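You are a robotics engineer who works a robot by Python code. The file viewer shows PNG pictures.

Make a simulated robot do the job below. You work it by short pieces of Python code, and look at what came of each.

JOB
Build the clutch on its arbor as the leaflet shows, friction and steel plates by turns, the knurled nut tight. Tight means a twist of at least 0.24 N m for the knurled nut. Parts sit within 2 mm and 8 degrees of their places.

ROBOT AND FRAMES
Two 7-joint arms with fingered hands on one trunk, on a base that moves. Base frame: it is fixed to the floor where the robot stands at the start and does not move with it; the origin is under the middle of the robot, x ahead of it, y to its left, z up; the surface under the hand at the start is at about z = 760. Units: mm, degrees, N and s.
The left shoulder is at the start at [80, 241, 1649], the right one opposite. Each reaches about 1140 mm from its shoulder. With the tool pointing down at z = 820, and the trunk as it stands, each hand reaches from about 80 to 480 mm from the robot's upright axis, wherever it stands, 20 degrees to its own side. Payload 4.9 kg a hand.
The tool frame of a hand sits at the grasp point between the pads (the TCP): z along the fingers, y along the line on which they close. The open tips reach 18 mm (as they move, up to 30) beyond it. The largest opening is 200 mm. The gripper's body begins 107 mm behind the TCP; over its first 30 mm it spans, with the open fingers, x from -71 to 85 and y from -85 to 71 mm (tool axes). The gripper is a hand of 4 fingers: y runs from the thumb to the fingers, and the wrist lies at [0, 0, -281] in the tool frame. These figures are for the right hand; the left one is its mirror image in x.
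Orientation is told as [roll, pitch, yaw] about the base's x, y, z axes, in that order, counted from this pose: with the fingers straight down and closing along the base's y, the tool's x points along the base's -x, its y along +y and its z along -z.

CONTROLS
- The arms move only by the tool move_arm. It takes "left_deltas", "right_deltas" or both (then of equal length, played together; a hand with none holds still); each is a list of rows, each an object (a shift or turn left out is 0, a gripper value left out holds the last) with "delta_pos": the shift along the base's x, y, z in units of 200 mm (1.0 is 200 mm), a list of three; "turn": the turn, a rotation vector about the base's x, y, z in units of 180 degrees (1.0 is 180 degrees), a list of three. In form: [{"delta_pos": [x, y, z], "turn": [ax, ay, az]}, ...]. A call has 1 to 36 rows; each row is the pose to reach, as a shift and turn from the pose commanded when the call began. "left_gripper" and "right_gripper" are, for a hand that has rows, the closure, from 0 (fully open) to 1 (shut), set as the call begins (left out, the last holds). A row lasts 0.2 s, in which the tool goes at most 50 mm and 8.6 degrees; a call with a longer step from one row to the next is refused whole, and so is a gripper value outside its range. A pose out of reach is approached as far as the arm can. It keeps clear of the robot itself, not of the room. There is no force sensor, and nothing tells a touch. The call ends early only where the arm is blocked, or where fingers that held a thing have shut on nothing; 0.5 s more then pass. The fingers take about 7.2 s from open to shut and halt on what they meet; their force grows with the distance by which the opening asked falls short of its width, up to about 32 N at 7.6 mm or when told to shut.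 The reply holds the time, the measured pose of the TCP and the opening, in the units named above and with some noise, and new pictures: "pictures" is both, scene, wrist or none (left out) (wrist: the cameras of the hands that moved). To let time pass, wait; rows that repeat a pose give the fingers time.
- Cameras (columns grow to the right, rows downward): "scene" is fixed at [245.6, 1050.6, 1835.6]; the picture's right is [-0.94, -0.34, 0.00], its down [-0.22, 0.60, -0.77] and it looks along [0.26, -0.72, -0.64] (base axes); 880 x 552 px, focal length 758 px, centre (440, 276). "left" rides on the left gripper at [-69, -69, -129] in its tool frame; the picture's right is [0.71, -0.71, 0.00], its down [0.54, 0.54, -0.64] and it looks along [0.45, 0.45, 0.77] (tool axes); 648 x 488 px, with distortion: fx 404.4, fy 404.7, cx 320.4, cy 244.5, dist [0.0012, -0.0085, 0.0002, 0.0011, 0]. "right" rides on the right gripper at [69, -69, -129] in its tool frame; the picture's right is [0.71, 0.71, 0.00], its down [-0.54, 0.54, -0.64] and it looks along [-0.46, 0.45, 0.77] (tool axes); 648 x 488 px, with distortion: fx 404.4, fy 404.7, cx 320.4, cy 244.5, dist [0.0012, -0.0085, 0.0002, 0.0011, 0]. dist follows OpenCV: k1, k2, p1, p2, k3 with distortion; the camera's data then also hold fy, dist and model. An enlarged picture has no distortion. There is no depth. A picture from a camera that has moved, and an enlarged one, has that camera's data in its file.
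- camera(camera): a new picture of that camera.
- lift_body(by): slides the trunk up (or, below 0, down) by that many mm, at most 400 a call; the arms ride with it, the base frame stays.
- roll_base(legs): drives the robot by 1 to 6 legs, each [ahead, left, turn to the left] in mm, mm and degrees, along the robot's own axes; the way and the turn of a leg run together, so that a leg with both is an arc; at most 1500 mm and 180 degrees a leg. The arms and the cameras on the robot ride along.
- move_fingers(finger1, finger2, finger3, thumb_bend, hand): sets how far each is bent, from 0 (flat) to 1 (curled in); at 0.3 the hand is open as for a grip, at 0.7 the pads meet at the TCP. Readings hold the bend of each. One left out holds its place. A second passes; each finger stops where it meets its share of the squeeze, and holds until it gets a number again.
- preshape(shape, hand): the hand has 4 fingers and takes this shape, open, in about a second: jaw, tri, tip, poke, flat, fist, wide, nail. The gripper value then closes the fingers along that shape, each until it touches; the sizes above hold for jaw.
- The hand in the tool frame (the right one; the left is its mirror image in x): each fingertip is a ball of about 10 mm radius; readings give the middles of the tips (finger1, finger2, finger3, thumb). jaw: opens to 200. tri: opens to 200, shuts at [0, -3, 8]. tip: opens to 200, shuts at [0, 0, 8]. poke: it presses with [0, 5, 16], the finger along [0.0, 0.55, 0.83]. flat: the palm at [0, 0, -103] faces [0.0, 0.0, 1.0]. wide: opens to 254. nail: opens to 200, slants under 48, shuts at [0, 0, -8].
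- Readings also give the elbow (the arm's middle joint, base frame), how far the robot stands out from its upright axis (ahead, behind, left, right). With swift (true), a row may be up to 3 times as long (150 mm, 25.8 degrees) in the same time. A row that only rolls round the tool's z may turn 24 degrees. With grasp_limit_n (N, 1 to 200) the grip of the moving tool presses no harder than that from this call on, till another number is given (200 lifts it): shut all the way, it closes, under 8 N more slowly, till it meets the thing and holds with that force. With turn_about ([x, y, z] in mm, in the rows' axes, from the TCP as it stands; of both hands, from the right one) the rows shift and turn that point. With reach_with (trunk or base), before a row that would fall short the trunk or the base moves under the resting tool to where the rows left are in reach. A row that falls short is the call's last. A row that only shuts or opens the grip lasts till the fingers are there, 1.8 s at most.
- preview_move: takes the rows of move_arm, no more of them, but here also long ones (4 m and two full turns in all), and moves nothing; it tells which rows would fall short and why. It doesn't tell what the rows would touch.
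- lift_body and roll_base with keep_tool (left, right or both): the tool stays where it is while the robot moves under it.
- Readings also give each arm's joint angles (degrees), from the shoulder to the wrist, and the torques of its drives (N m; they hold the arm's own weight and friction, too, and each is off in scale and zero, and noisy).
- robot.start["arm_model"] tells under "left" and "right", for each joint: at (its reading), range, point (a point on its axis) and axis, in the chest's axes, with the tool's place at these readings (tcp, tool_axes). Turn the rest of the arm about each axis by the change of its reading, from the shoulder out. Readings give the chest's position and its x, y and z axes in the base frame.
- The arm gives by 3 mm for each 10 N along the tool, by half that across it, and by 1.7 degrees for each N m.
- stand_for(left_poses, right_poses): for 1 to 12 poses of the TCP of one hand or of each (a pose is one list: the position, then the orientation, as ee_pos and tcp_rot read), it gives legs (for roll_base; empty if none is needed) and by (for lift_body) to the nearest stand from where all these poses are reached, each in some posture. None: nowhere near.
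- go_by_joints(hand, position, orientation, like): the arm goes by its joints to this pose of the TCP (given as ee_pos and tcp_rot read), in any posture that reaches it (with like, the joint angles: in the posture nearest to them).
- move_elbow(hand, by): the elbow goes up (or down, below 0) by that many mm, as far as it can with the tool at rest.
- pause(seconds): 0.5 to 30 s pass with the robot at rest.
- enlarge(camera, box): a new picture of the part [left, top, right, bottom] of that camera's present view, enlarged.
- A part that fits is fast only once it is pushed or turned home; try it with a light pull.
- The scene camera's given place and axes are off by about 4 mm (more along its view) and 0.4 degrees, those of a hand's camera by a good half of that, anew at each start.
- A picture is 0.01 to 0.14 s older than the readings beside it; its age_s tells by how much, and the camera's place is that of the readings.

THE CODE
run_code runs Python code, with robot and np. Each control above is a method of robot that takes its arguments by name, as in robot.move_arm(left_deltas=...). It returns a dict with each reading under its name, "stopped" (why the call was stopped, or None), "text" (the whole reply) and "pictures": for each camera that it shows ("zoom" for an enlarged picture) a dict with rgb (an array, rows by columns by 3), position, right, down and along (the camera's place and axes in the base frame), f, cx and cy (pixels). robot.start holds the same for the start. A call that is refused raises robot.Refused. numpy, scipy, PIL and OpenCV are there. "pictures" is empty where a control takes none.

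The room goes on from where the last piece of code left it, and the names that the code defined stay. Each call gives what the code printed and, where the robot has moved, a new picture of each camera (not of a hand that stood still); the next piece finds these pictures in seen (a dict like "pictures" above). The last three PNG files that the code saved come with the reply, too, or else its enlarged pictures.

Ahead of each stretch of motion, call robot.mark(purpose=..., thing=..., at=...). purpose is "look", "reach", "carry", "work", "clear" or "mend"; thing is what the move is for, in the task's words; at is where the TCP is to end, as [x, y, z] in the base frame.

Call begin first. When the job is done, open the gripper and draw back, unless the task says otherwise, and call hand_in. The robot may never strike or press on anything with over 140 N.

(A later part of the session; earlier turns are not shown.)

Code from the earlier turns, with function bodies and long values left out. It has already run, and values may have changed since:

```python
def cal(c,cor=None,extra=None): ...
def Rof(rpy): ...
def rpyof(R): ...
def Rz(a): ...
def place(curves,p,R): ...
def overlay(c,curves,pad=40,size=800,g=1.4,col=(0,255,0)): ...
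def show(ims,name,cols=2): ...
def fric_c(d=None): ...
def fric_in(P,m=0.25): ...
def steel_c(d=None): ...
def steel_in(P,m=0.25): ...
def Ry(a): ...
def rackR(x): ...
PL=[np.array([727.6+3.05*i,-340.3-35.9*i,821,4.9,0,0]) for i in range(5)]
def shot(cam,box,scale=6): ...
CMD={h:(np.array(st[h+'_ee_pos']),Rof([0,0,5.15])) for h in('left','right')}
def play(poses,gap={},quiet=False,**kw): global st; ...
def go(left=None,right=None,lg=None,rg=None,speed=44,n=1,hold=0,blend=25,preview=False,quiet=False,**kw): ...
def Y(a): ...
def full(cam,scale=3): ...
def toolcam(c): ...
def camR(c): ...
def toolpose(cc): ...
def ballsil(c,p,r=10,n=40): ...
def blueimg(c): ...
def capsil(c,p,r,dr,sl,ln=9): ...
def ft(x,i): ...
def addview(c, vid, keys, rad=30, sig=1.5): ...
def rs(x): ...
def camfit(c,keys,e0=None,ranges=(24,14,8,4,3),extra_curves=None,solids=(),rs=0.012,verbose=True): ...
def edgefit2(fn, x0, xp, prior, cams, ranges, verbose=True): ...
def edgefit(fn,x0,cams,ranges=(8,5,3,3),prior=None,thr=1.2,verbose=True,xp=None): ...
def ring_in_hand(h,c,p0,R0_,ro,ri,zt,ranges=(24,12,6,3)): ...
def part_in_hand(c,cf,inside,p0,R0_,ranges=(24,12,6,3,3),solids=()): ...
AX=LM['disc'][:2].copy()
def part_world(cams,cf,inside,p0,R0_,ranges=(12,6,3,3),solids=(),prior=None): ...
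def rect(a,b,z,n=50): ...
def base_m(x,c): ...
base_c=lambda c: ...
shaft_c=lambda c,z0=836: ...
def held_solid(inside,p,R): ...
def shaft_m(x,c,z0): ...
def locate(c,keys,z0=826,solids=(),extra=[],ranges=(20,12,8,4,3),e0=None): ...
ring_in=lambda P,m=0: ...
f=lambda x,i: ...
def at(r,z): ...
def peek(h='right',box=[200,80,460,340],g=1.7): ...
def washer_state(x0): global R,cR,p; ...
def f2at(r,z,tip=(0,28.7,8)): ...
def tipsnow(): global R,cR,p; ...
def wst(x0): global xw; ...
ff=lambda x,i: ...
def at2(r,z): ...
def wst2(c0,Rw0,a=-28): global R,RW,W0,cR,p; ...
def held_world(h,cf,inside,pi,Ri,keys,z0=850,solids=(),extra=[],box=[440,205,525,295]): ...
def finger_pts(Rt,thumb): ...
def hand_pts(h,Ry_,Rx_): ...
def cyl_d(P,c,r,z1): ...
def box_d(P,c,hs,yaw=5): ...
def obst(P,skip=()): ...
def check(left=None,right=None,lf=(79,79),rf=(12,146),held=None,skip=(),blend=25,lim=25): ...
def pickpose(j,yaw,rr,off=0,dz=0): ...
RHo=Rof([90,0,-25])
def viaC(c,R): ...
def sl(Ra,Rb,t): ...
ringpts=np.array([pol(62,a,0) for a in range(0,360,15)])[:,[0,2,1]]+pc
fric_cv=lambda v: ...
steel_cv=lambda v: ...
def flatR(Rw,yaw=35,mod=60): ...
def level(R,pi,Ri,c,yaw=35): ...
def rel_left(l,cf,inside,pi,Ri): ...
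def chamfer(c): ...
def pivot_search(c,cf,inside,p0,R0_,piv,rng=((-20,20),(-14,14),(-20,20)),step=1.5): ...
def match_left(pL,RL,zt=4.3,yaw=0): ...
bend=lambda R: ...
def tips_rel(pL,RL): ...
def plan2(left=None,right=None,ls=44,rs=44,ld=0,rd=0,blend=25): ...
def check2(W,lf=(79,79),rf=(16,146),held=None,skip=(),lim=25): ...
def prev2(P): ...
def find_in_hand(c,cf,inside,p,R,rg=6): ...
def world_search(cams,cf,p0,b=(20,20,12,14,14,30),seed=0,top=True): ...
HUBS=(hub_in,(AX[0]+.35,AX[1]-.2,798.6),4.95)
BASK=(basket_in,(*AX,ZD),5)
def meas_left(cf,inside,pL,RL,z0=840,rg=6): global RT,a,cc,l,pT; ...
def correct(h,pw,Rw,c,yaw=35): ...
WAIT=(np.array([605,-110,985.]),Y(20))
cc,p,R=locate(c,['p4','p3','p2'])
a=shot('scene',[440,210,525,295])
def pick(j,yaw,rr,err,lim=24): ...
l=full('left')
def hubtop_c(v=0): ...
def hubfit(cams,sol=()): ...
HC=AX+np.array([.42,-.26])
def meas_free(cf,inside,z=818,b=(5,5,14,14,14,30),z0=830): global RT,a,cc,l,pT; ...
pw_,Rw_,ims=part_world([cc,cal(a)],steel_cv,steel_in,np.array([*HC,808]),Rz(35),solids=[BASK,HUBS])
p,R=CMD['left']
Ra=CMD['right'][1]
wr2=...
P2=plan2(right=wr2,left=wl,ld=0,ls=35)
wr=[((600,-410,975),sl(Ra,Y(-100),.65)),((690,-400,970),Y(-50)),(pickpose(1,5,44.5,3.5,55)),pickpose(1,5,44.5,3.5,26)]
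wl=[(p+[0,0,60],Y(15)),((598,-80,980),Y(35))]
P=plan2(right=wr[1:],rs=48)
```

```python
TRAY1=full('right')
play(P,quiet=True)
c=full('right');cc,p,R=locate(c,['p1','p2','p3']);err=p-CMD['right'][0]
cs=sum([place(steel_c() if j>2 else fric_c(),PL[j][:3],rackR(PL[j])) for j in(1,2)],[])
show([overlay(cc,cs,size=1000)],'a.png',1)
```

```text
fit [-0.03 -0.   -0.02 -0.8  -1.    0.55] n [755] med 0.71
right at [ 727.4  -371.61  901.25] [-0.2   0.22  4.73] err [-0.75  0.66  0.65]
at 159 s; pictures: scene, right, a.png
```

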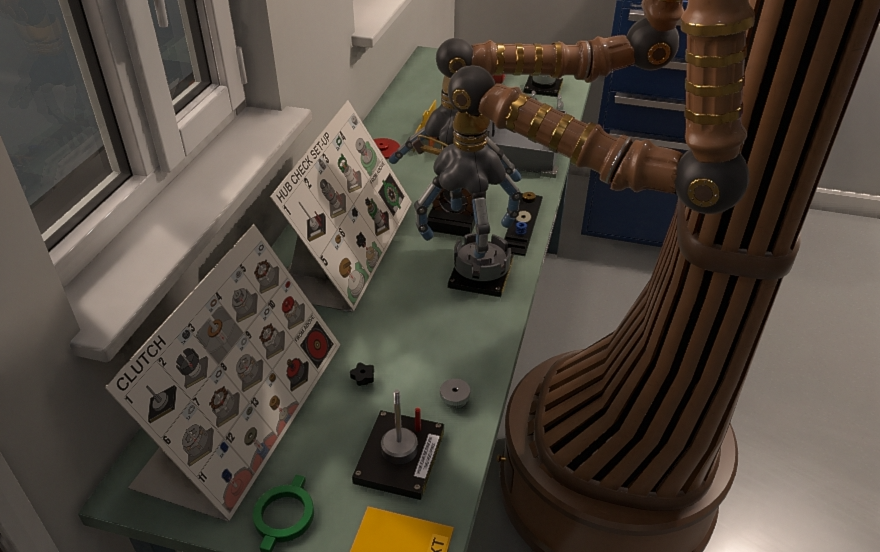

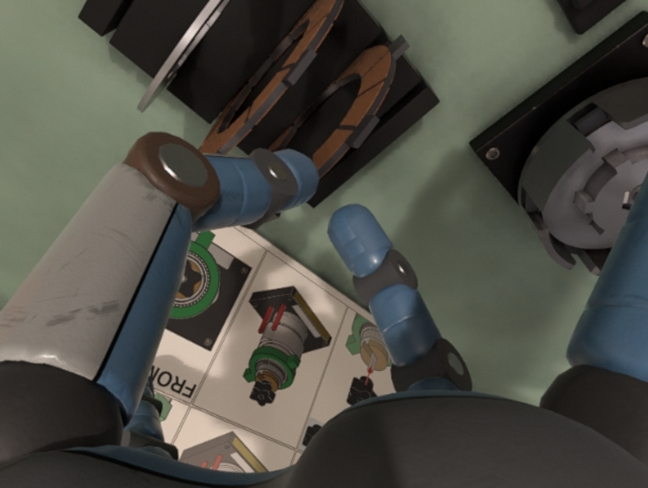

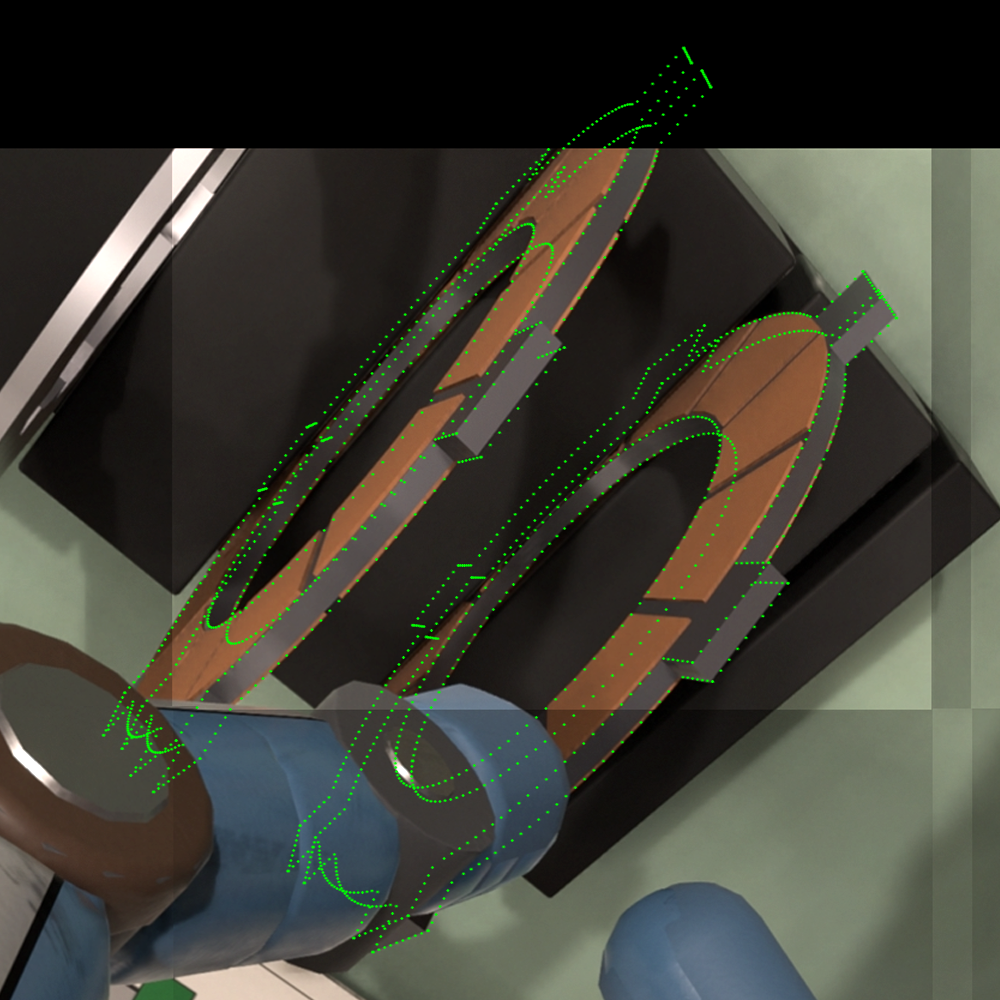

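```python
pick(1,5,45,err,30)
p,R=CMD['right'];pf,Rf=R.T@(PL[1][:3]-p-err),R.T@rackR(PL[1])
c=full('right');pf,Rf,im=part_in_hand(c,fric_cv,fric_in,pf,Rf,ranges=(14,8,4,3));show([im],'a.png',1)
RHf=Rof([92.3,0,-25]);pc=pf+[0,-1.5,0]
wr=[(p+[0,0,48],R),viaC((690,-322,938),sl(Y(5),RHf,.3)),viaC((*AX,925),RHf),viaC((*AX,900),RHf)]
P=plan2(right=wr,rs=36,left=[((*AX,972),Y(20)),((*AX,930),Y(20))],ld=16,ls=35);check2(P,lf=(80,80),rf=(8,117),held=('right',ringpts),lim=40)
print(np.array([q[0] for q in P['right'][:5]]))
```

```text
t 161.3 stopped None chest [237.7, -302.7, 1648.9]
right pos [730.1, -373.7, 873.2] cmd [ 729.17 -375.92  874.45] rot [-0.2, 0.2, 4.7] gap 1.2 
   tips [[128.5, -0.3, -0.9], [0.0, 9.1, 7.4], [-128.0, -0.3, 0.5], [-0.5, -7.9, 7.2]] bend [0.17, 0.7, 0.18, 0.71] 
   q [-45.7, -4.1, 26.5, 93.2, 1.7, -89.6, -70.3] tq [0.56, 13.34, -0.06, 12.38, -0.23, 0.03, -0.03] elbow [353.8, -544.9, 1201.3]
["right joints allow a turn about the tool's z of: [240.0, -100.0]"]
in hand [ 1.29 -0.88 50.34] rpy [91.47  0.83 -0.15]
23 rows {'right-p2': (9.6, 0), 'held-table': (7.4, 0), 'held-p2': (33.8, 1), 'held-shaft': (24.5, 13), 'held-hand': (13.7, 22), 'right-shaft': (28.9, 22), 'hands': (33.7, 21), 'right-basket': (31.4, 21), 'right-spr': (31.7, 21)}
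[[ 729.17 -375.92  882.89]
 [ 729.14 -375.9   897.62]
 [ 728.29 -375.25  916.7 ]
 [ 722.94 -371.17  931.12]
 [ 714.27 -364.58  943.48]]
at 161 s; pictures: scene, right, a.png
```

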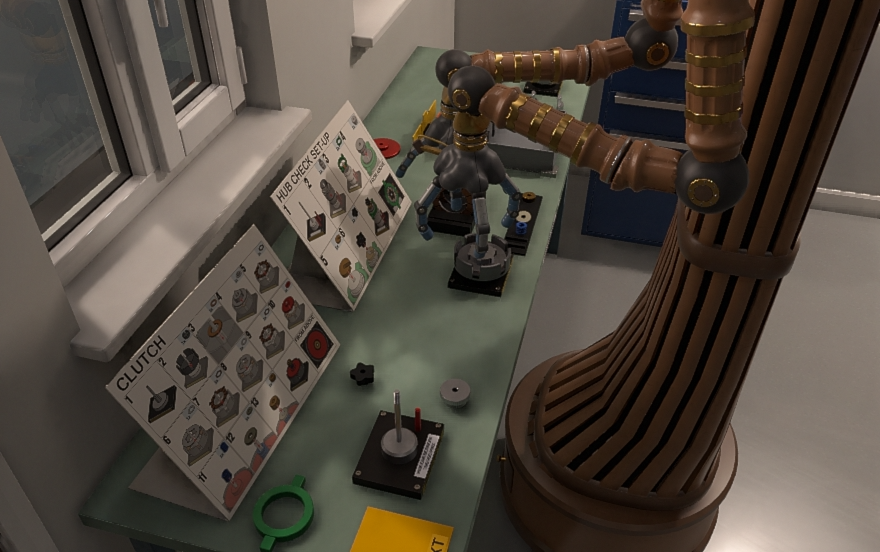

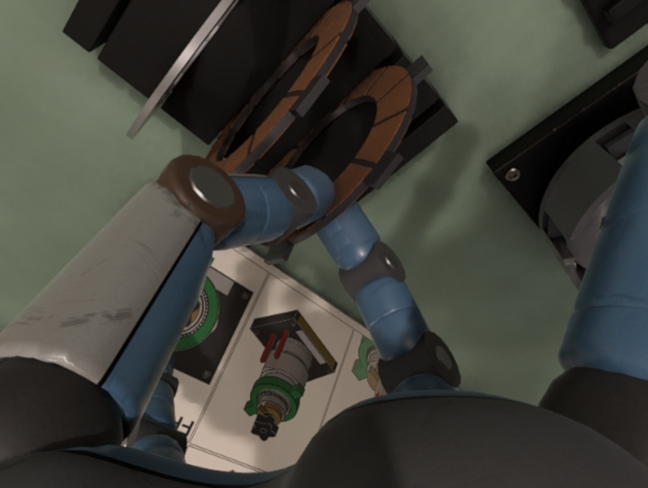

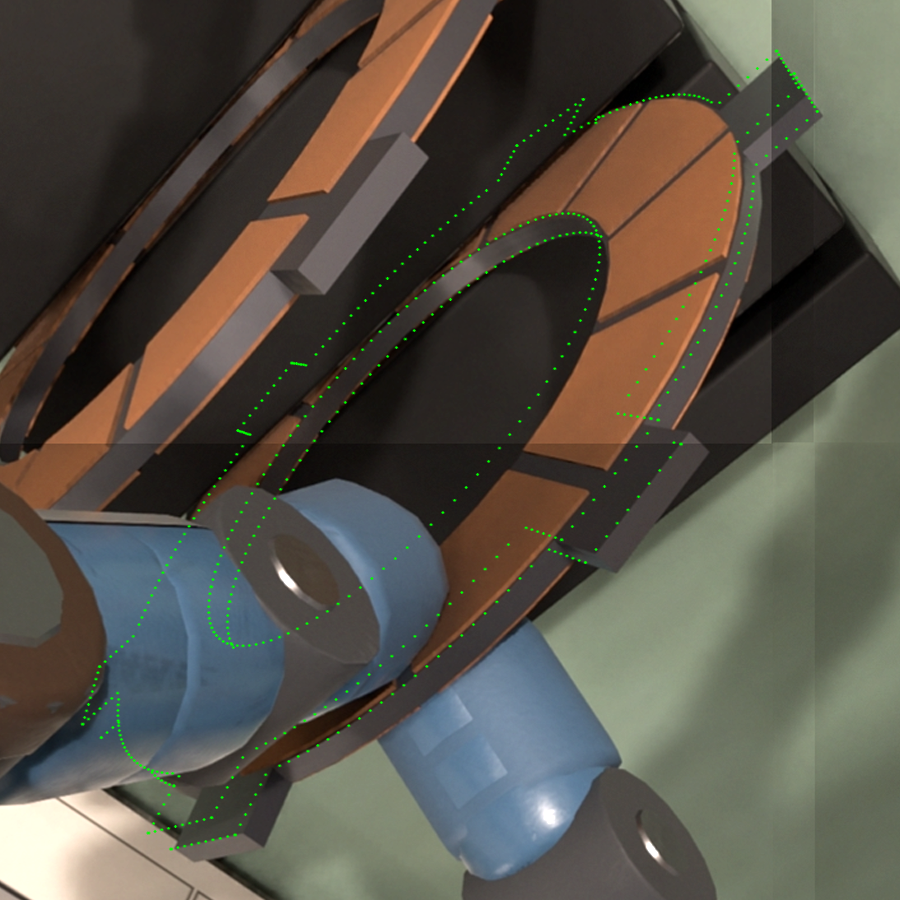

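```python
pc=np.array([.5,-1.8,51]);pf=np.array([.5,0,51.]);Rf=Y(5).T@rackR(PL[1])
wr=[(p+[0,0,52],R),viaC((690,-322,938),sl(Y(5),RHf,.3)),viaC((*AX,925),RHf),viaC((*AX,900),RHf)]
P=plan2(right=wr,rs=38,left=[((*AX,972),Y(20)),((*AX,930),Y(20))],ld=16,ls=35);check2(P,lf=(80,80),rf=(8,117),held=('right',ringpts),lim=30)
robot.mark(purpose='carry',thing='friction plate',at=[float(v) for v in wr[-1][0]])
play(P,{'left':130})
def hand_meas(cf,inside,pi,Ri,rng):
    global c,l
    c=full('right');l=full('left')
    q=pivot_search(c,cf,inside,pi,Ri,np.array([0,0,7.]),rng=rng,step=1)
    pi,Ri,im1=part_in_hand(c,cf,inside,*q,ranges=(10,6,4,3))
    pL,RL,im2=rel_left(l,cf,inside,pi,Ri);pL,RL,im2=find_in_hand(l,cf,inside,pL,RL,3);show([im1,im2],'a.png');return pi,Ri,pL,RL
pf,Rf,pL,RL=hand_meas(fric_cv,fric_in,pf,Rf,((-3,12),(-5,6),(-5,6)))
```

```text
23 rows {'right-p2': (9.9, 0), 'held-table': (8.0, 0), 'held-shaft': (23.0, 12), 'right-shaft': (29.3, 20), 'held-hand': (14.8, 22)}
t 166.3 stopped None chest [235.7, -302.3, 1649.8]
left pos [605.2, -213.9, 930.7] cmd [ 603.88 -212.05  930.  ] rot [0.2, 0.1, 20.1] gap 128.9 
   tips [[-75.3, -0.3, 7.6], [0.1, 74.5, 7.6], [74.5, 0.3, 7.6], [-0.4, -74.7, 8.0]] bend [0.44, 0.44, 0.44, 0.44] 
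   q [-26.4, -13.6, -4.5, 110.1, -1.1, -96.7, 135.6] tq [-0.22, 9.65, -1.16, 12.86, 0.28, 0.33, 0.08] elbow [233.6, -37.0, 1206.0]
right pos [582.2, -258.0, 898.7] cmd [ 582.77 -258.51  899.75] rot [92.1, 0.4, -24.9] gap 1.4 
   tips [[115.5, -0.6, 6.0], [0.0, 9.1, 7.4], [-115.2, 0.4, 6.7], [-0.5, -7.6, 6.7]] bend [0.26, 0.7, 0.26, 0.71] 
   q [-16.6, -21.3, 3.8, 64.5, 126.5, -64.6, -145.3] tq [0.05, 1.27, -0.21, 8.86, 0.67, -1.53, 0.03] elbow [222.2, -582.1, 1215.5]
["left joints allow a turn about the tool's z of: [330.0, -40.0]", "right joints allow a turn about the tool's z of: [330.0, -30.0]"]
search 1.7792305 [ 3.26 -0.45  0.51  0.99  0.94 -0.34]
in hand [ 1.23 -1.53 50.54] rpy [86.54 -0.33 -0.61]
expected [ 0.85  0.19 29.75] [178.84   0.63 -45.31]
in hand [-0.69  1.91 29.8 ] rpy [178.8    0.66 -45.5 ]
search 1.8386741 [0.04 0.1  0.   0.01 0.06 0.12]
in hand [-0.69  1.91 29.8 ] rpy [178.8    0.66 -45.5 ]
at 166 s; pictures: scene, right, left, a.png
```

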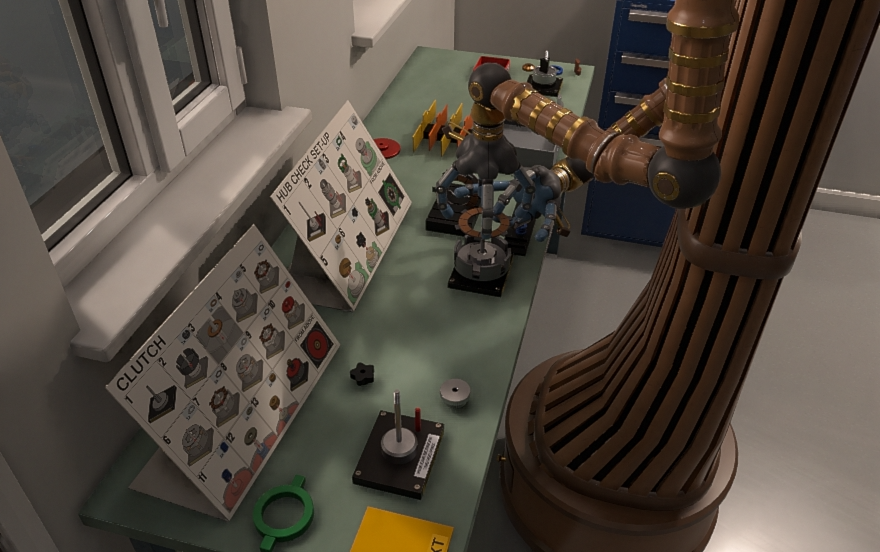

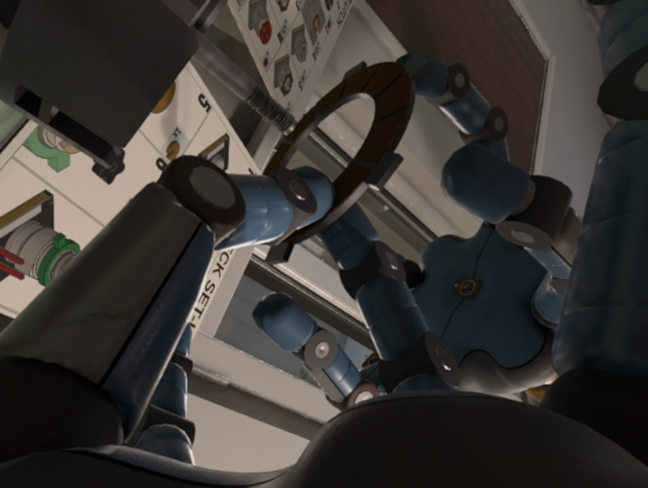

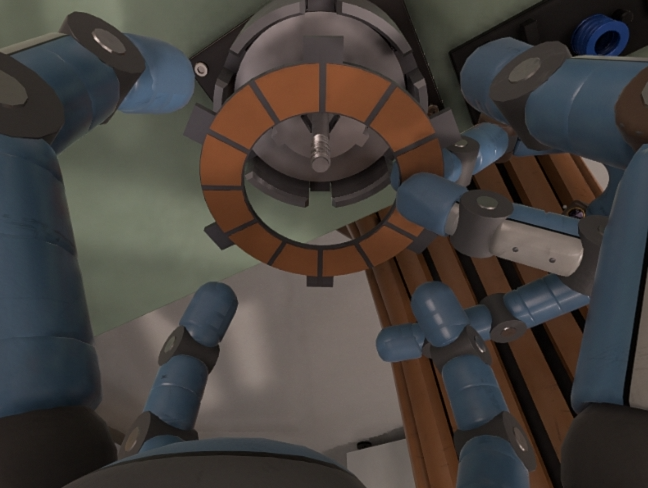

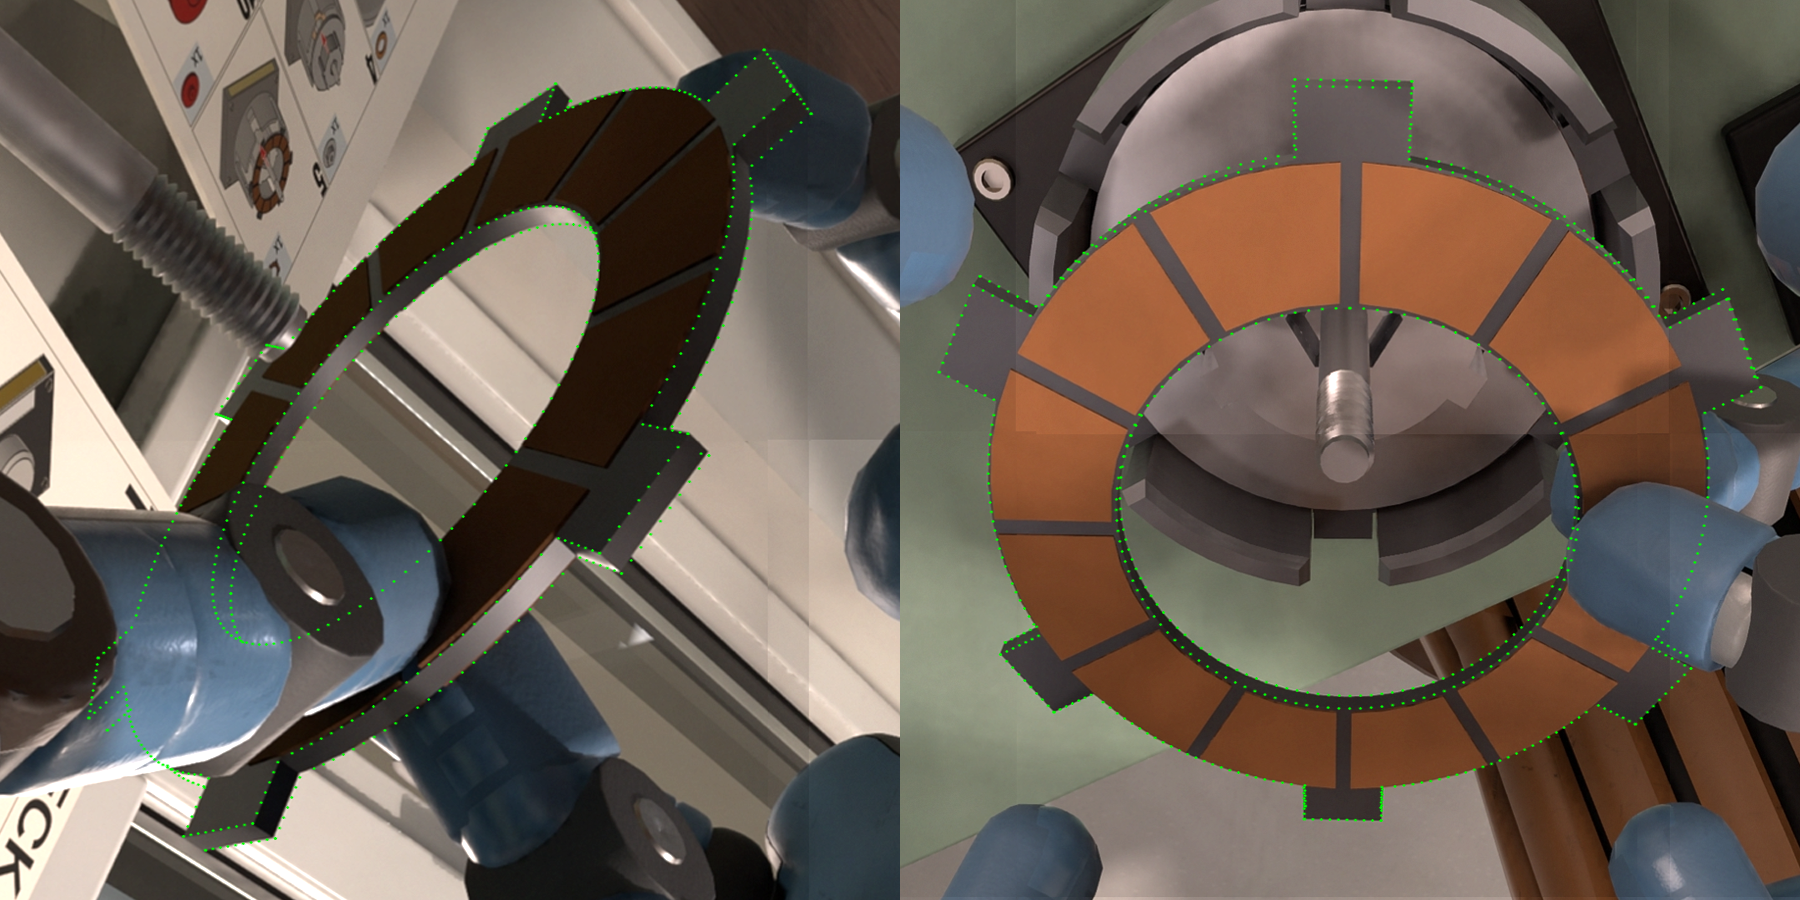

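```python
t=match_left(pL,RL,7.3,-45);print(t[0],rpyof(t[1]))
robot.mark(purpose='reach',thing='friction plate',at=[float(v) for v in t[0]])
go(left=[t],speed=12,n=3,quiet=True)
l=full('left');pL,RL,im2=rel_left(l,fric_cv,fric_in,pf,Rf);pL,RL,im2=find_in_hand(l,fric_cv,fric_in,pL,RL,3);tips_rel(pL,RL);show([im2],'a.png',1)
```

```text
[ 604.02 -209.92  907.5 ] [-0.38  1.32 19.51]
expected [ 1.53 -1.74  7.3 ] [-179.96   -0.04  -44.81]
in hand [ 1.25 -1.67  7.5 ] rpy [179.73   0.36 -44.93]
search 1.815223 [-0.3  -0.04  0.15  0.02  0.08  0.04]
in hand [ 1.24 -1.67  7.5 ] rpy [179.73   0.35 -44.94]
r [76.56 76.17 73.28 73.05] az [ -45.96 -134.07  136.6    43.77] z(tool dir) [-0.49  0.17  0.67  0.42]
at 167 s; pictures: scene, left, a.png
```

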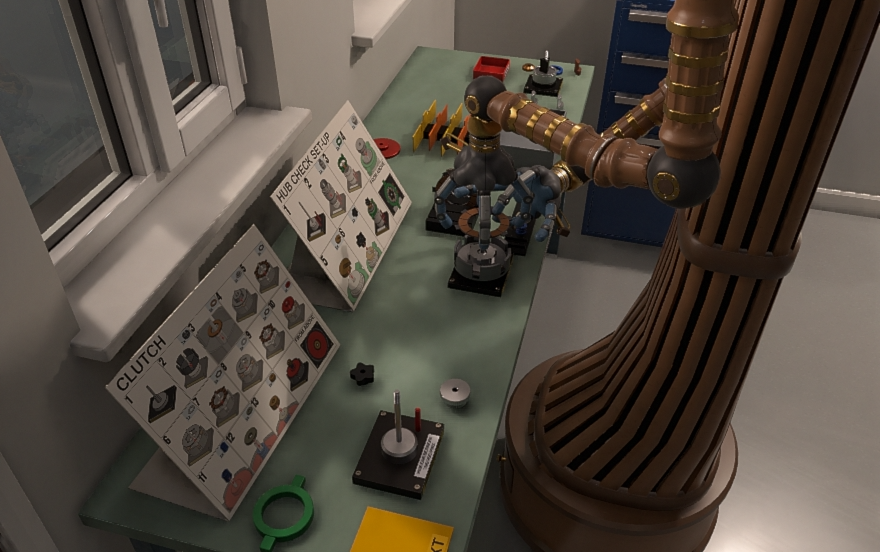

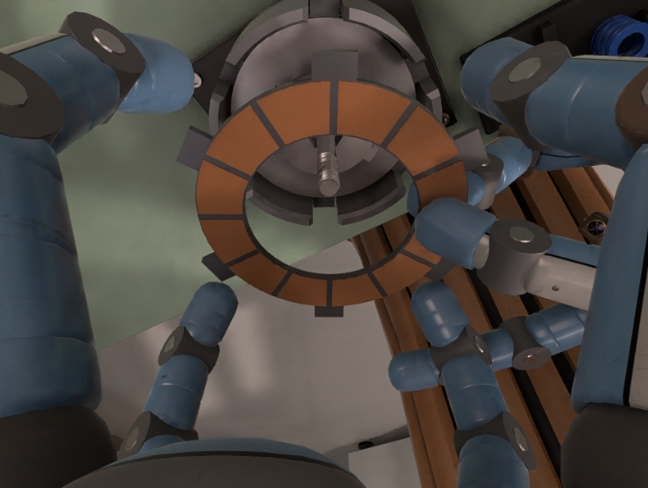

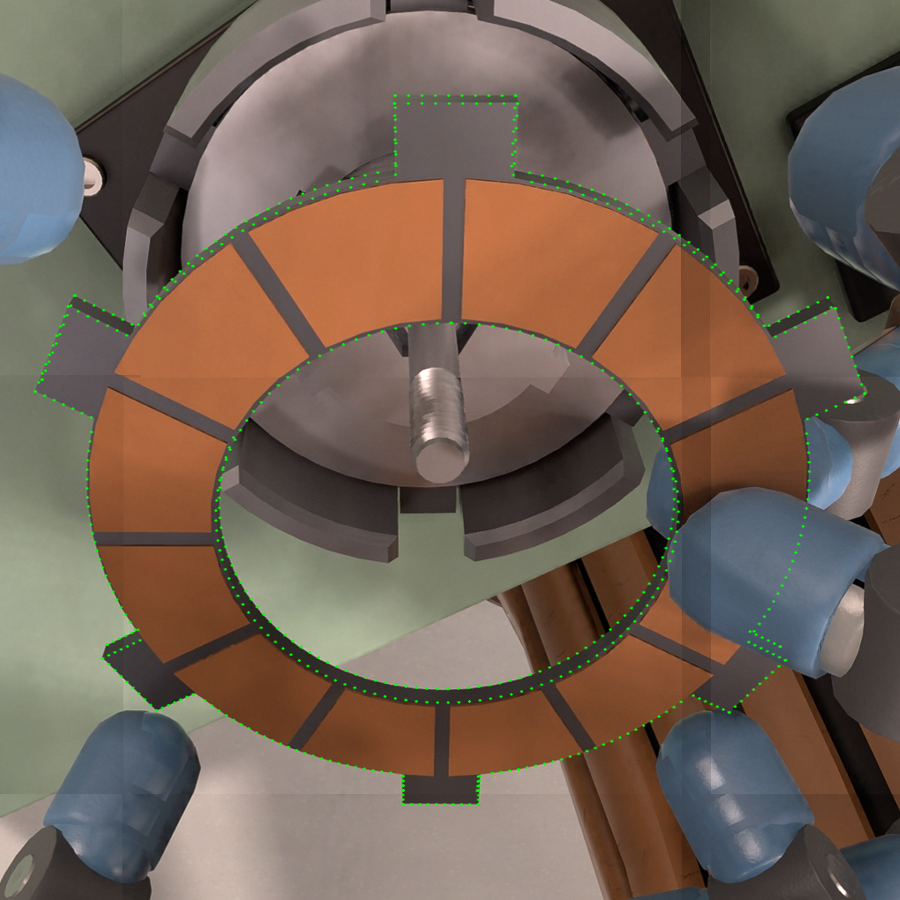

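```python
p,R=CMD['left'];go(left=[(p+R@(0.8*(pL-[0,0,7.1])),R)],lg=92,n=1,hold=6,grasp_limit_n=7)
l=full('left');pL,RL,im2=find_in_hand(l,fric_cv,fric_in,pL*[.2,.2,1],RL,6);tips_rel(pL,RL);show([im2],'a.png',1)
```

```text
t 168.6 stopped None chest [235.9, -302.5, 1649.7]
left pos [605.6, -211.0, 906.9] cmd [ 603.52 -211.52  907.21] rot [-0.3, 1.1, 19.5] gap 100.8 
   tips [[-59.5, -0.4, 8.6], [0.3, 59.7, 7.9], [59.2, 1.1, 8.6], [0.4, -59.8, 7.7]] bend [0.5, 0.5, 0.5, 0.5] 
   q [-25.8, -13.4, -4.0, 106.8, 0.0, -94.0, 134.1] tq [-0.94, 11.13, -1.91, 12.52, 0.38, 0.66, 0.17] elbow [231.3, -35.7, 1204.0]
["left joints allow a turn about the tool's z of: [330.0, -40.0]"]
search 2.8155618 [-0.86  0.05  0.53 -0.39  0.22 -0.44]
in hand [-0.34 -0.4   6.56] rpy [-179.88    0.52  -45.41]
r [59.17 60.09 59.55 59.42] az [ -45.39 -136.01  136.01   45.29] z(tool dir) [1.75 1.82 2.34 0.67]
at 169 s; pictures: scene, left, a.png
```

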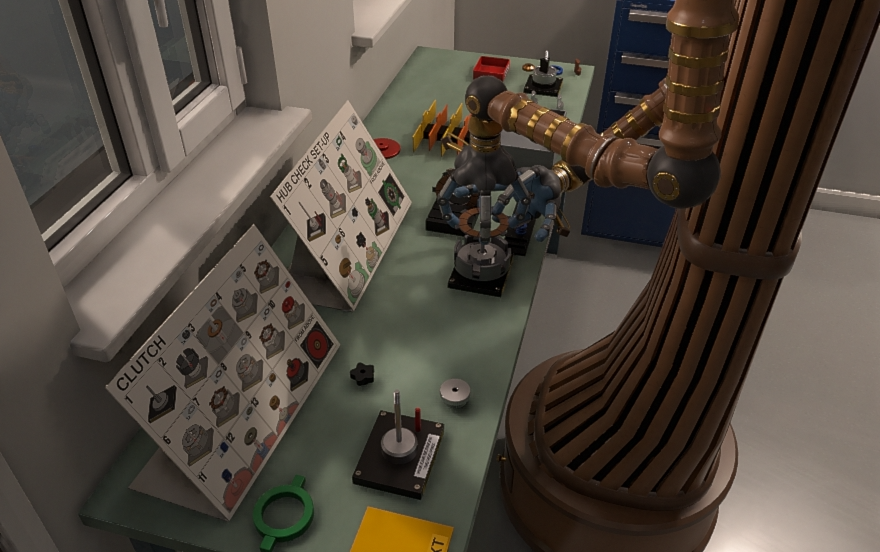

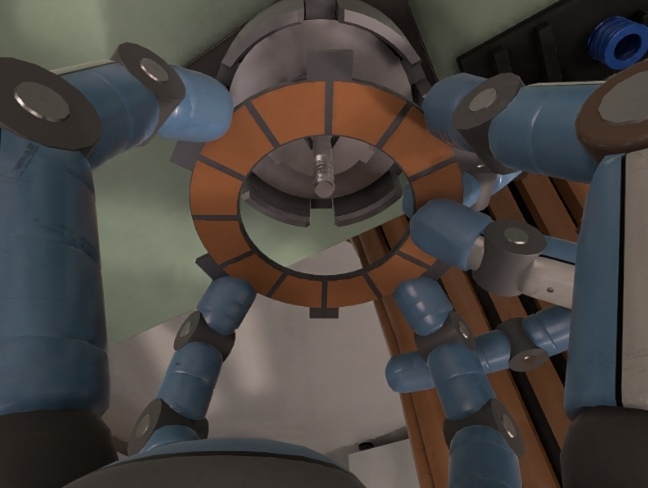

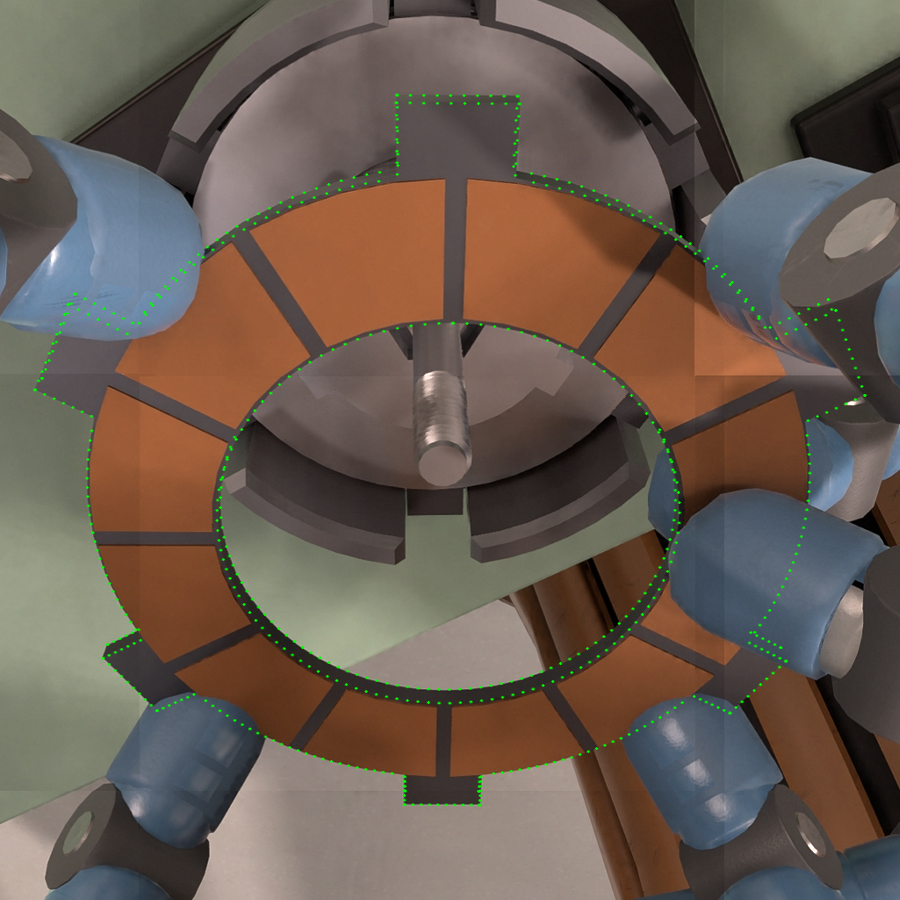

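```python
robot.mark(purpose='clear',thing='friction plate',at=[575,-385,955])
go(right=[CMD['right']],rg=14,quiet=True)
l=full('left');pL,RL,im2=find_in_hand(l,fric_cv,fric_in,pL,RL,6);tips_rel(pL,RL);show([im2],'a.png',1)
assert abs(pL[2]-6.5)<3
pr,Rr=CMD['right'];LE=np.array([-.9,-1.2,0])
tl=level(CMD['left'][1],pL,RL,np.array([*AX,845])-LE);print(tl[0],rpyof(tl[1]))
wr=[(pr-42*Rr[:,2]+[-8,0,2],Rr),((575,-385,955),sl(RHo,Y(-40),.4)),((650,-490,965),Y(-75)),((720,-485,950),Y(-145)),(pickpose(3,-175,43.5,3.5,52)),pickpose(3,-175,43.5,3.5,30)]
P=plan2(right=wr,left=[tl],ls=16,ld=4,rs=48);check2(P,lf=(61,61));prev2(P)
```

```text
search 2.6373227 [-0.24 -0.15 -0.35 -0.09 -0.15  0.08]
in hand [-0.39 -0.53  6.78] rpy [-179.67    0.42  -45.08]
r [59.01 60.22 60.69 59.28] az [ -45.39 -135.73  135.32   45.69] z(tool dir) [0.76 1.69 1.39 0.37]
[ 604.21 -210.43  851.77] [-0.54 -0.06 20.08]
33 rows {'left-basket': (5.2, 8), 'right-p2': (16.2, 32), 'right-p3': (12.1, 32)}
every row is in reach
left fingertips at the last pose, as now bent (base frame): [[660.0, -191.0, 843.0], [582.0, -155.0, 843.0], [547.0, -232.0, 843.0], [624.0, -268.0, 844.0]]
right fingertips at the last pose, as now bent (base frame): [[879.0, -439.0, 910.0], [737.0, -467.0, 890.0], [594.0, -463.0, 908.0], [734.0, -434.0, 890.0]]
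at 170 s; pictures: scene, right, a.png
```

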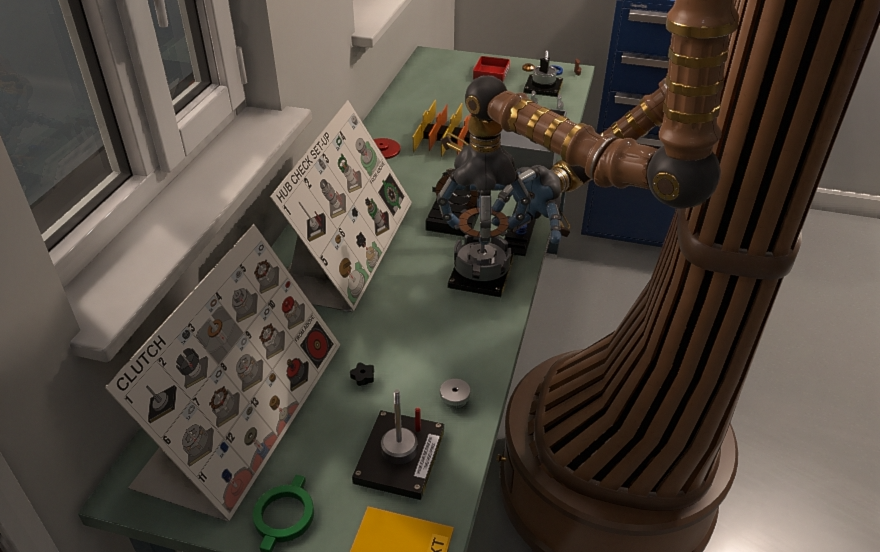

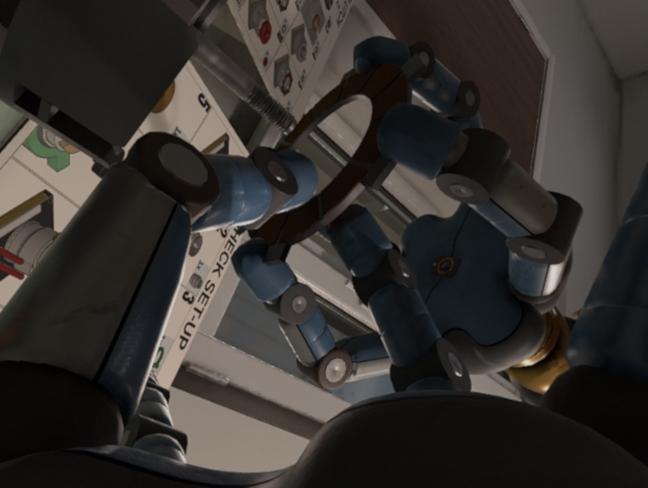

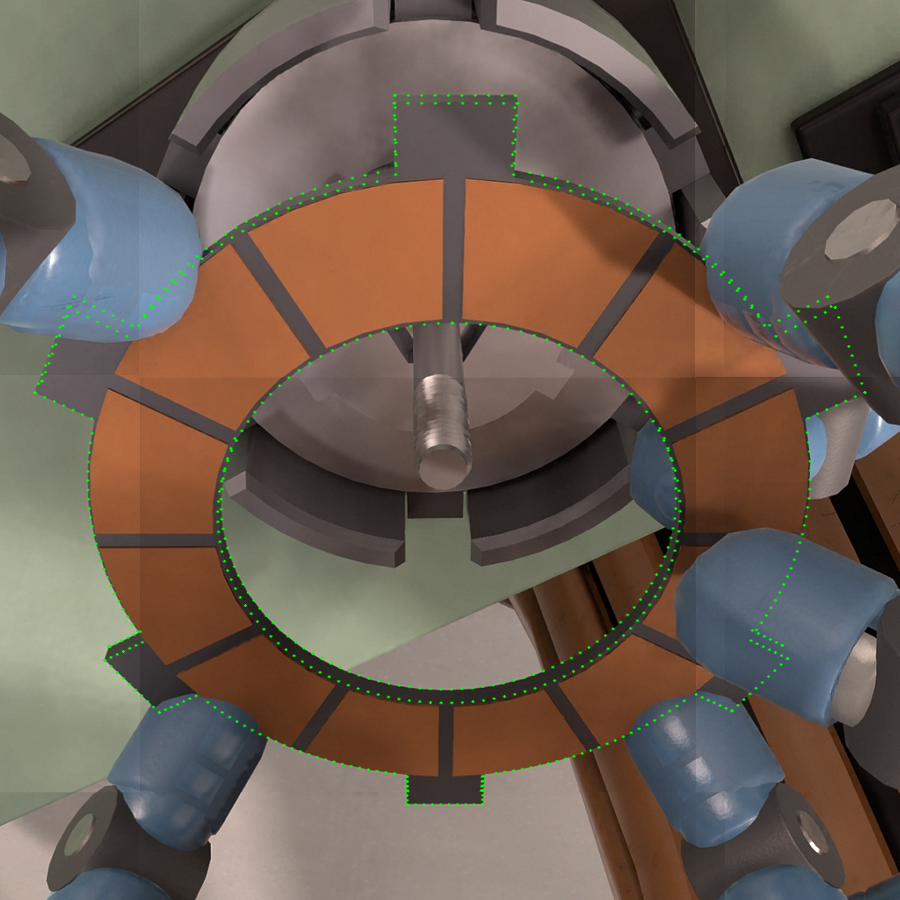

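```python
tl=level(CMD['left'][1],pL,RL,np.array([*AX,843.5])-LE)
P=plan2(right=wr[:2],left=[tl],ls=16,ld=3,rs=40);check2(P,lf=(61,61))
robot.mark(purpose='carry',thing='friction plate',at=[float(v) for v in tl[0]])
play(P,quiet=True)
pL,RL,pw_,Rw_=meas_left(fric_cv,fric_in,pL,RL,z0=848,rg=3)
```

```text
9 rows {'left-basket': (3.7, 7)}
search 2.2730057 [ 0.11  0.08  0.16 -0.25 -0.05  0.09]
in hand [-0.64 -0.54  6.94] rpy [-179.95    0.41  -45.15]
r [58.77 60.63 60.93 59.27] az [ -44.8  -134.99  135.26   45.85] z(tool dir) [0.9  1.8  1.43 0.43]
fit [-0.01  0.01 -0.01 -1.34  0.25  0.77] n [410] med 0.73
left at [ 602.55 -211.56  850.06] [-0.64 -0.13 19.92] err [-1.65 -1.13 -0.21]
by hand cam [ -0.5    0.13 843.13]
world [ 602.85 -211.6   842.57] off axis [-1.03  0.45] tilt [-0.05 -0.45] yaw -25.25
at 173 s; pictures: scene, right, left, a.png
```

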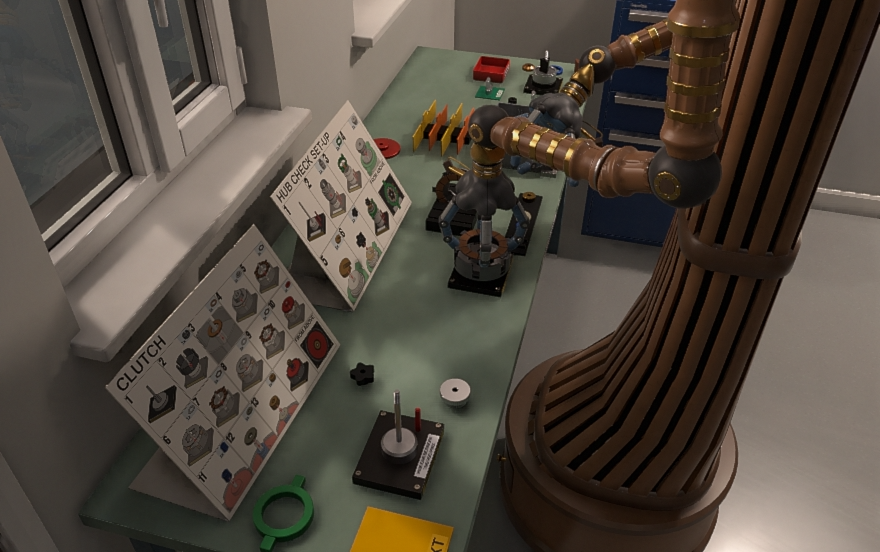

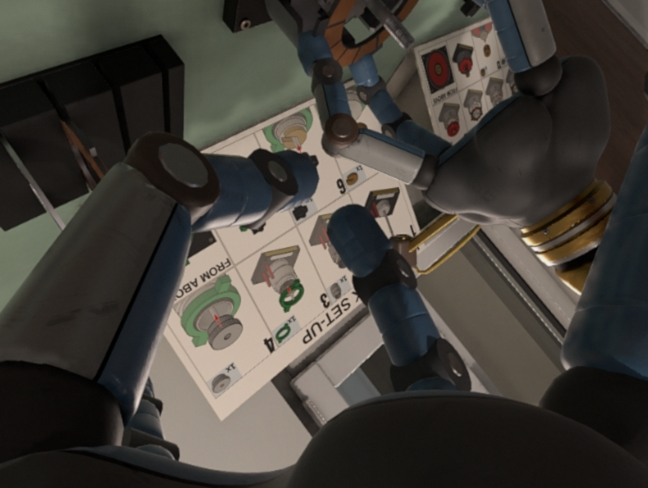

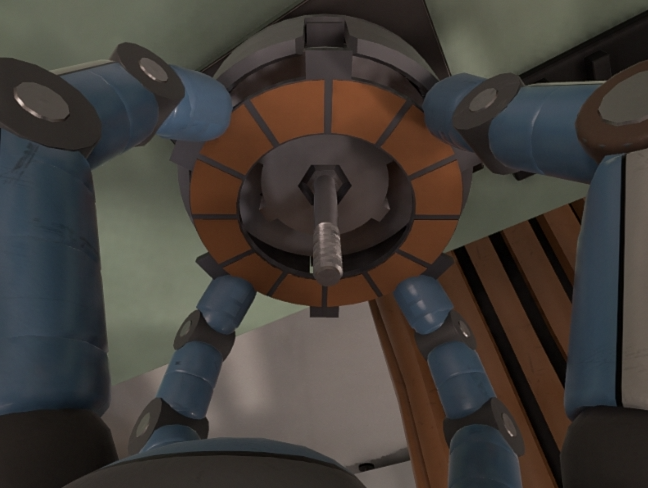

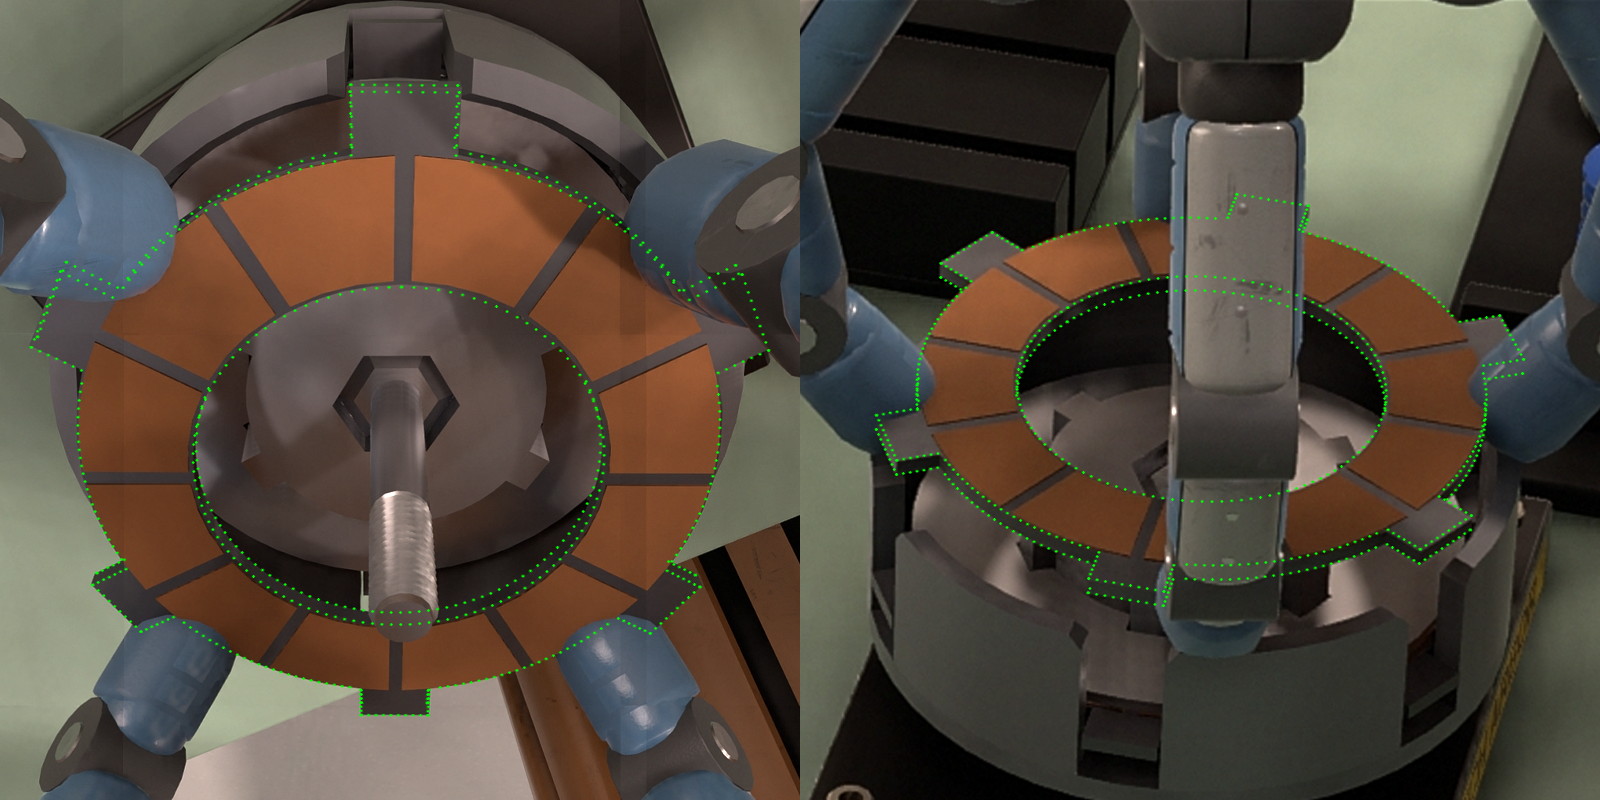

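```python
robot.mark(purpose='clear',thing='friction plate',at=[float(v) for v in CMD['left'][0]])
p,R=CMD['left'];go(left=[(p+[.6,-.2,-.7],R)],lg=124,n=1,hold=4,quiet=True)
def seated(cf,inside,z,c0=None):
    global l,a,cc,pT,RT
    l=full('left');a=shot('scene',[440,210,525,295]);cc,pT,RT=locate(l,['bask'],z0=830)
    pw,Rw,ims=part_world([cc,cal(a)],cf,inside,np.array([*(AX if c0 is None else c0),z]),Rz(35),solids=[BASK,HUBS]);show(ims,'a.png');return pw,Rw
pw_,Rw_=seated(fric_cv,fric_in,811)
```

```text
fit [-0.01 -0.    0.   -0.99  0.56  0.76] n [772] med 0.7
left at [ 603.22 -211.81  848.48] [-0.81 -0.09 19.83] err [-1.58 -1.18 -1.09]
world [ 604.24 -212.13  810.95] off axis [ 0.36 -0.08] tilt [0.06 0.03] yaw 34.79
at 175 s; pictures: scene, left, a.png
```

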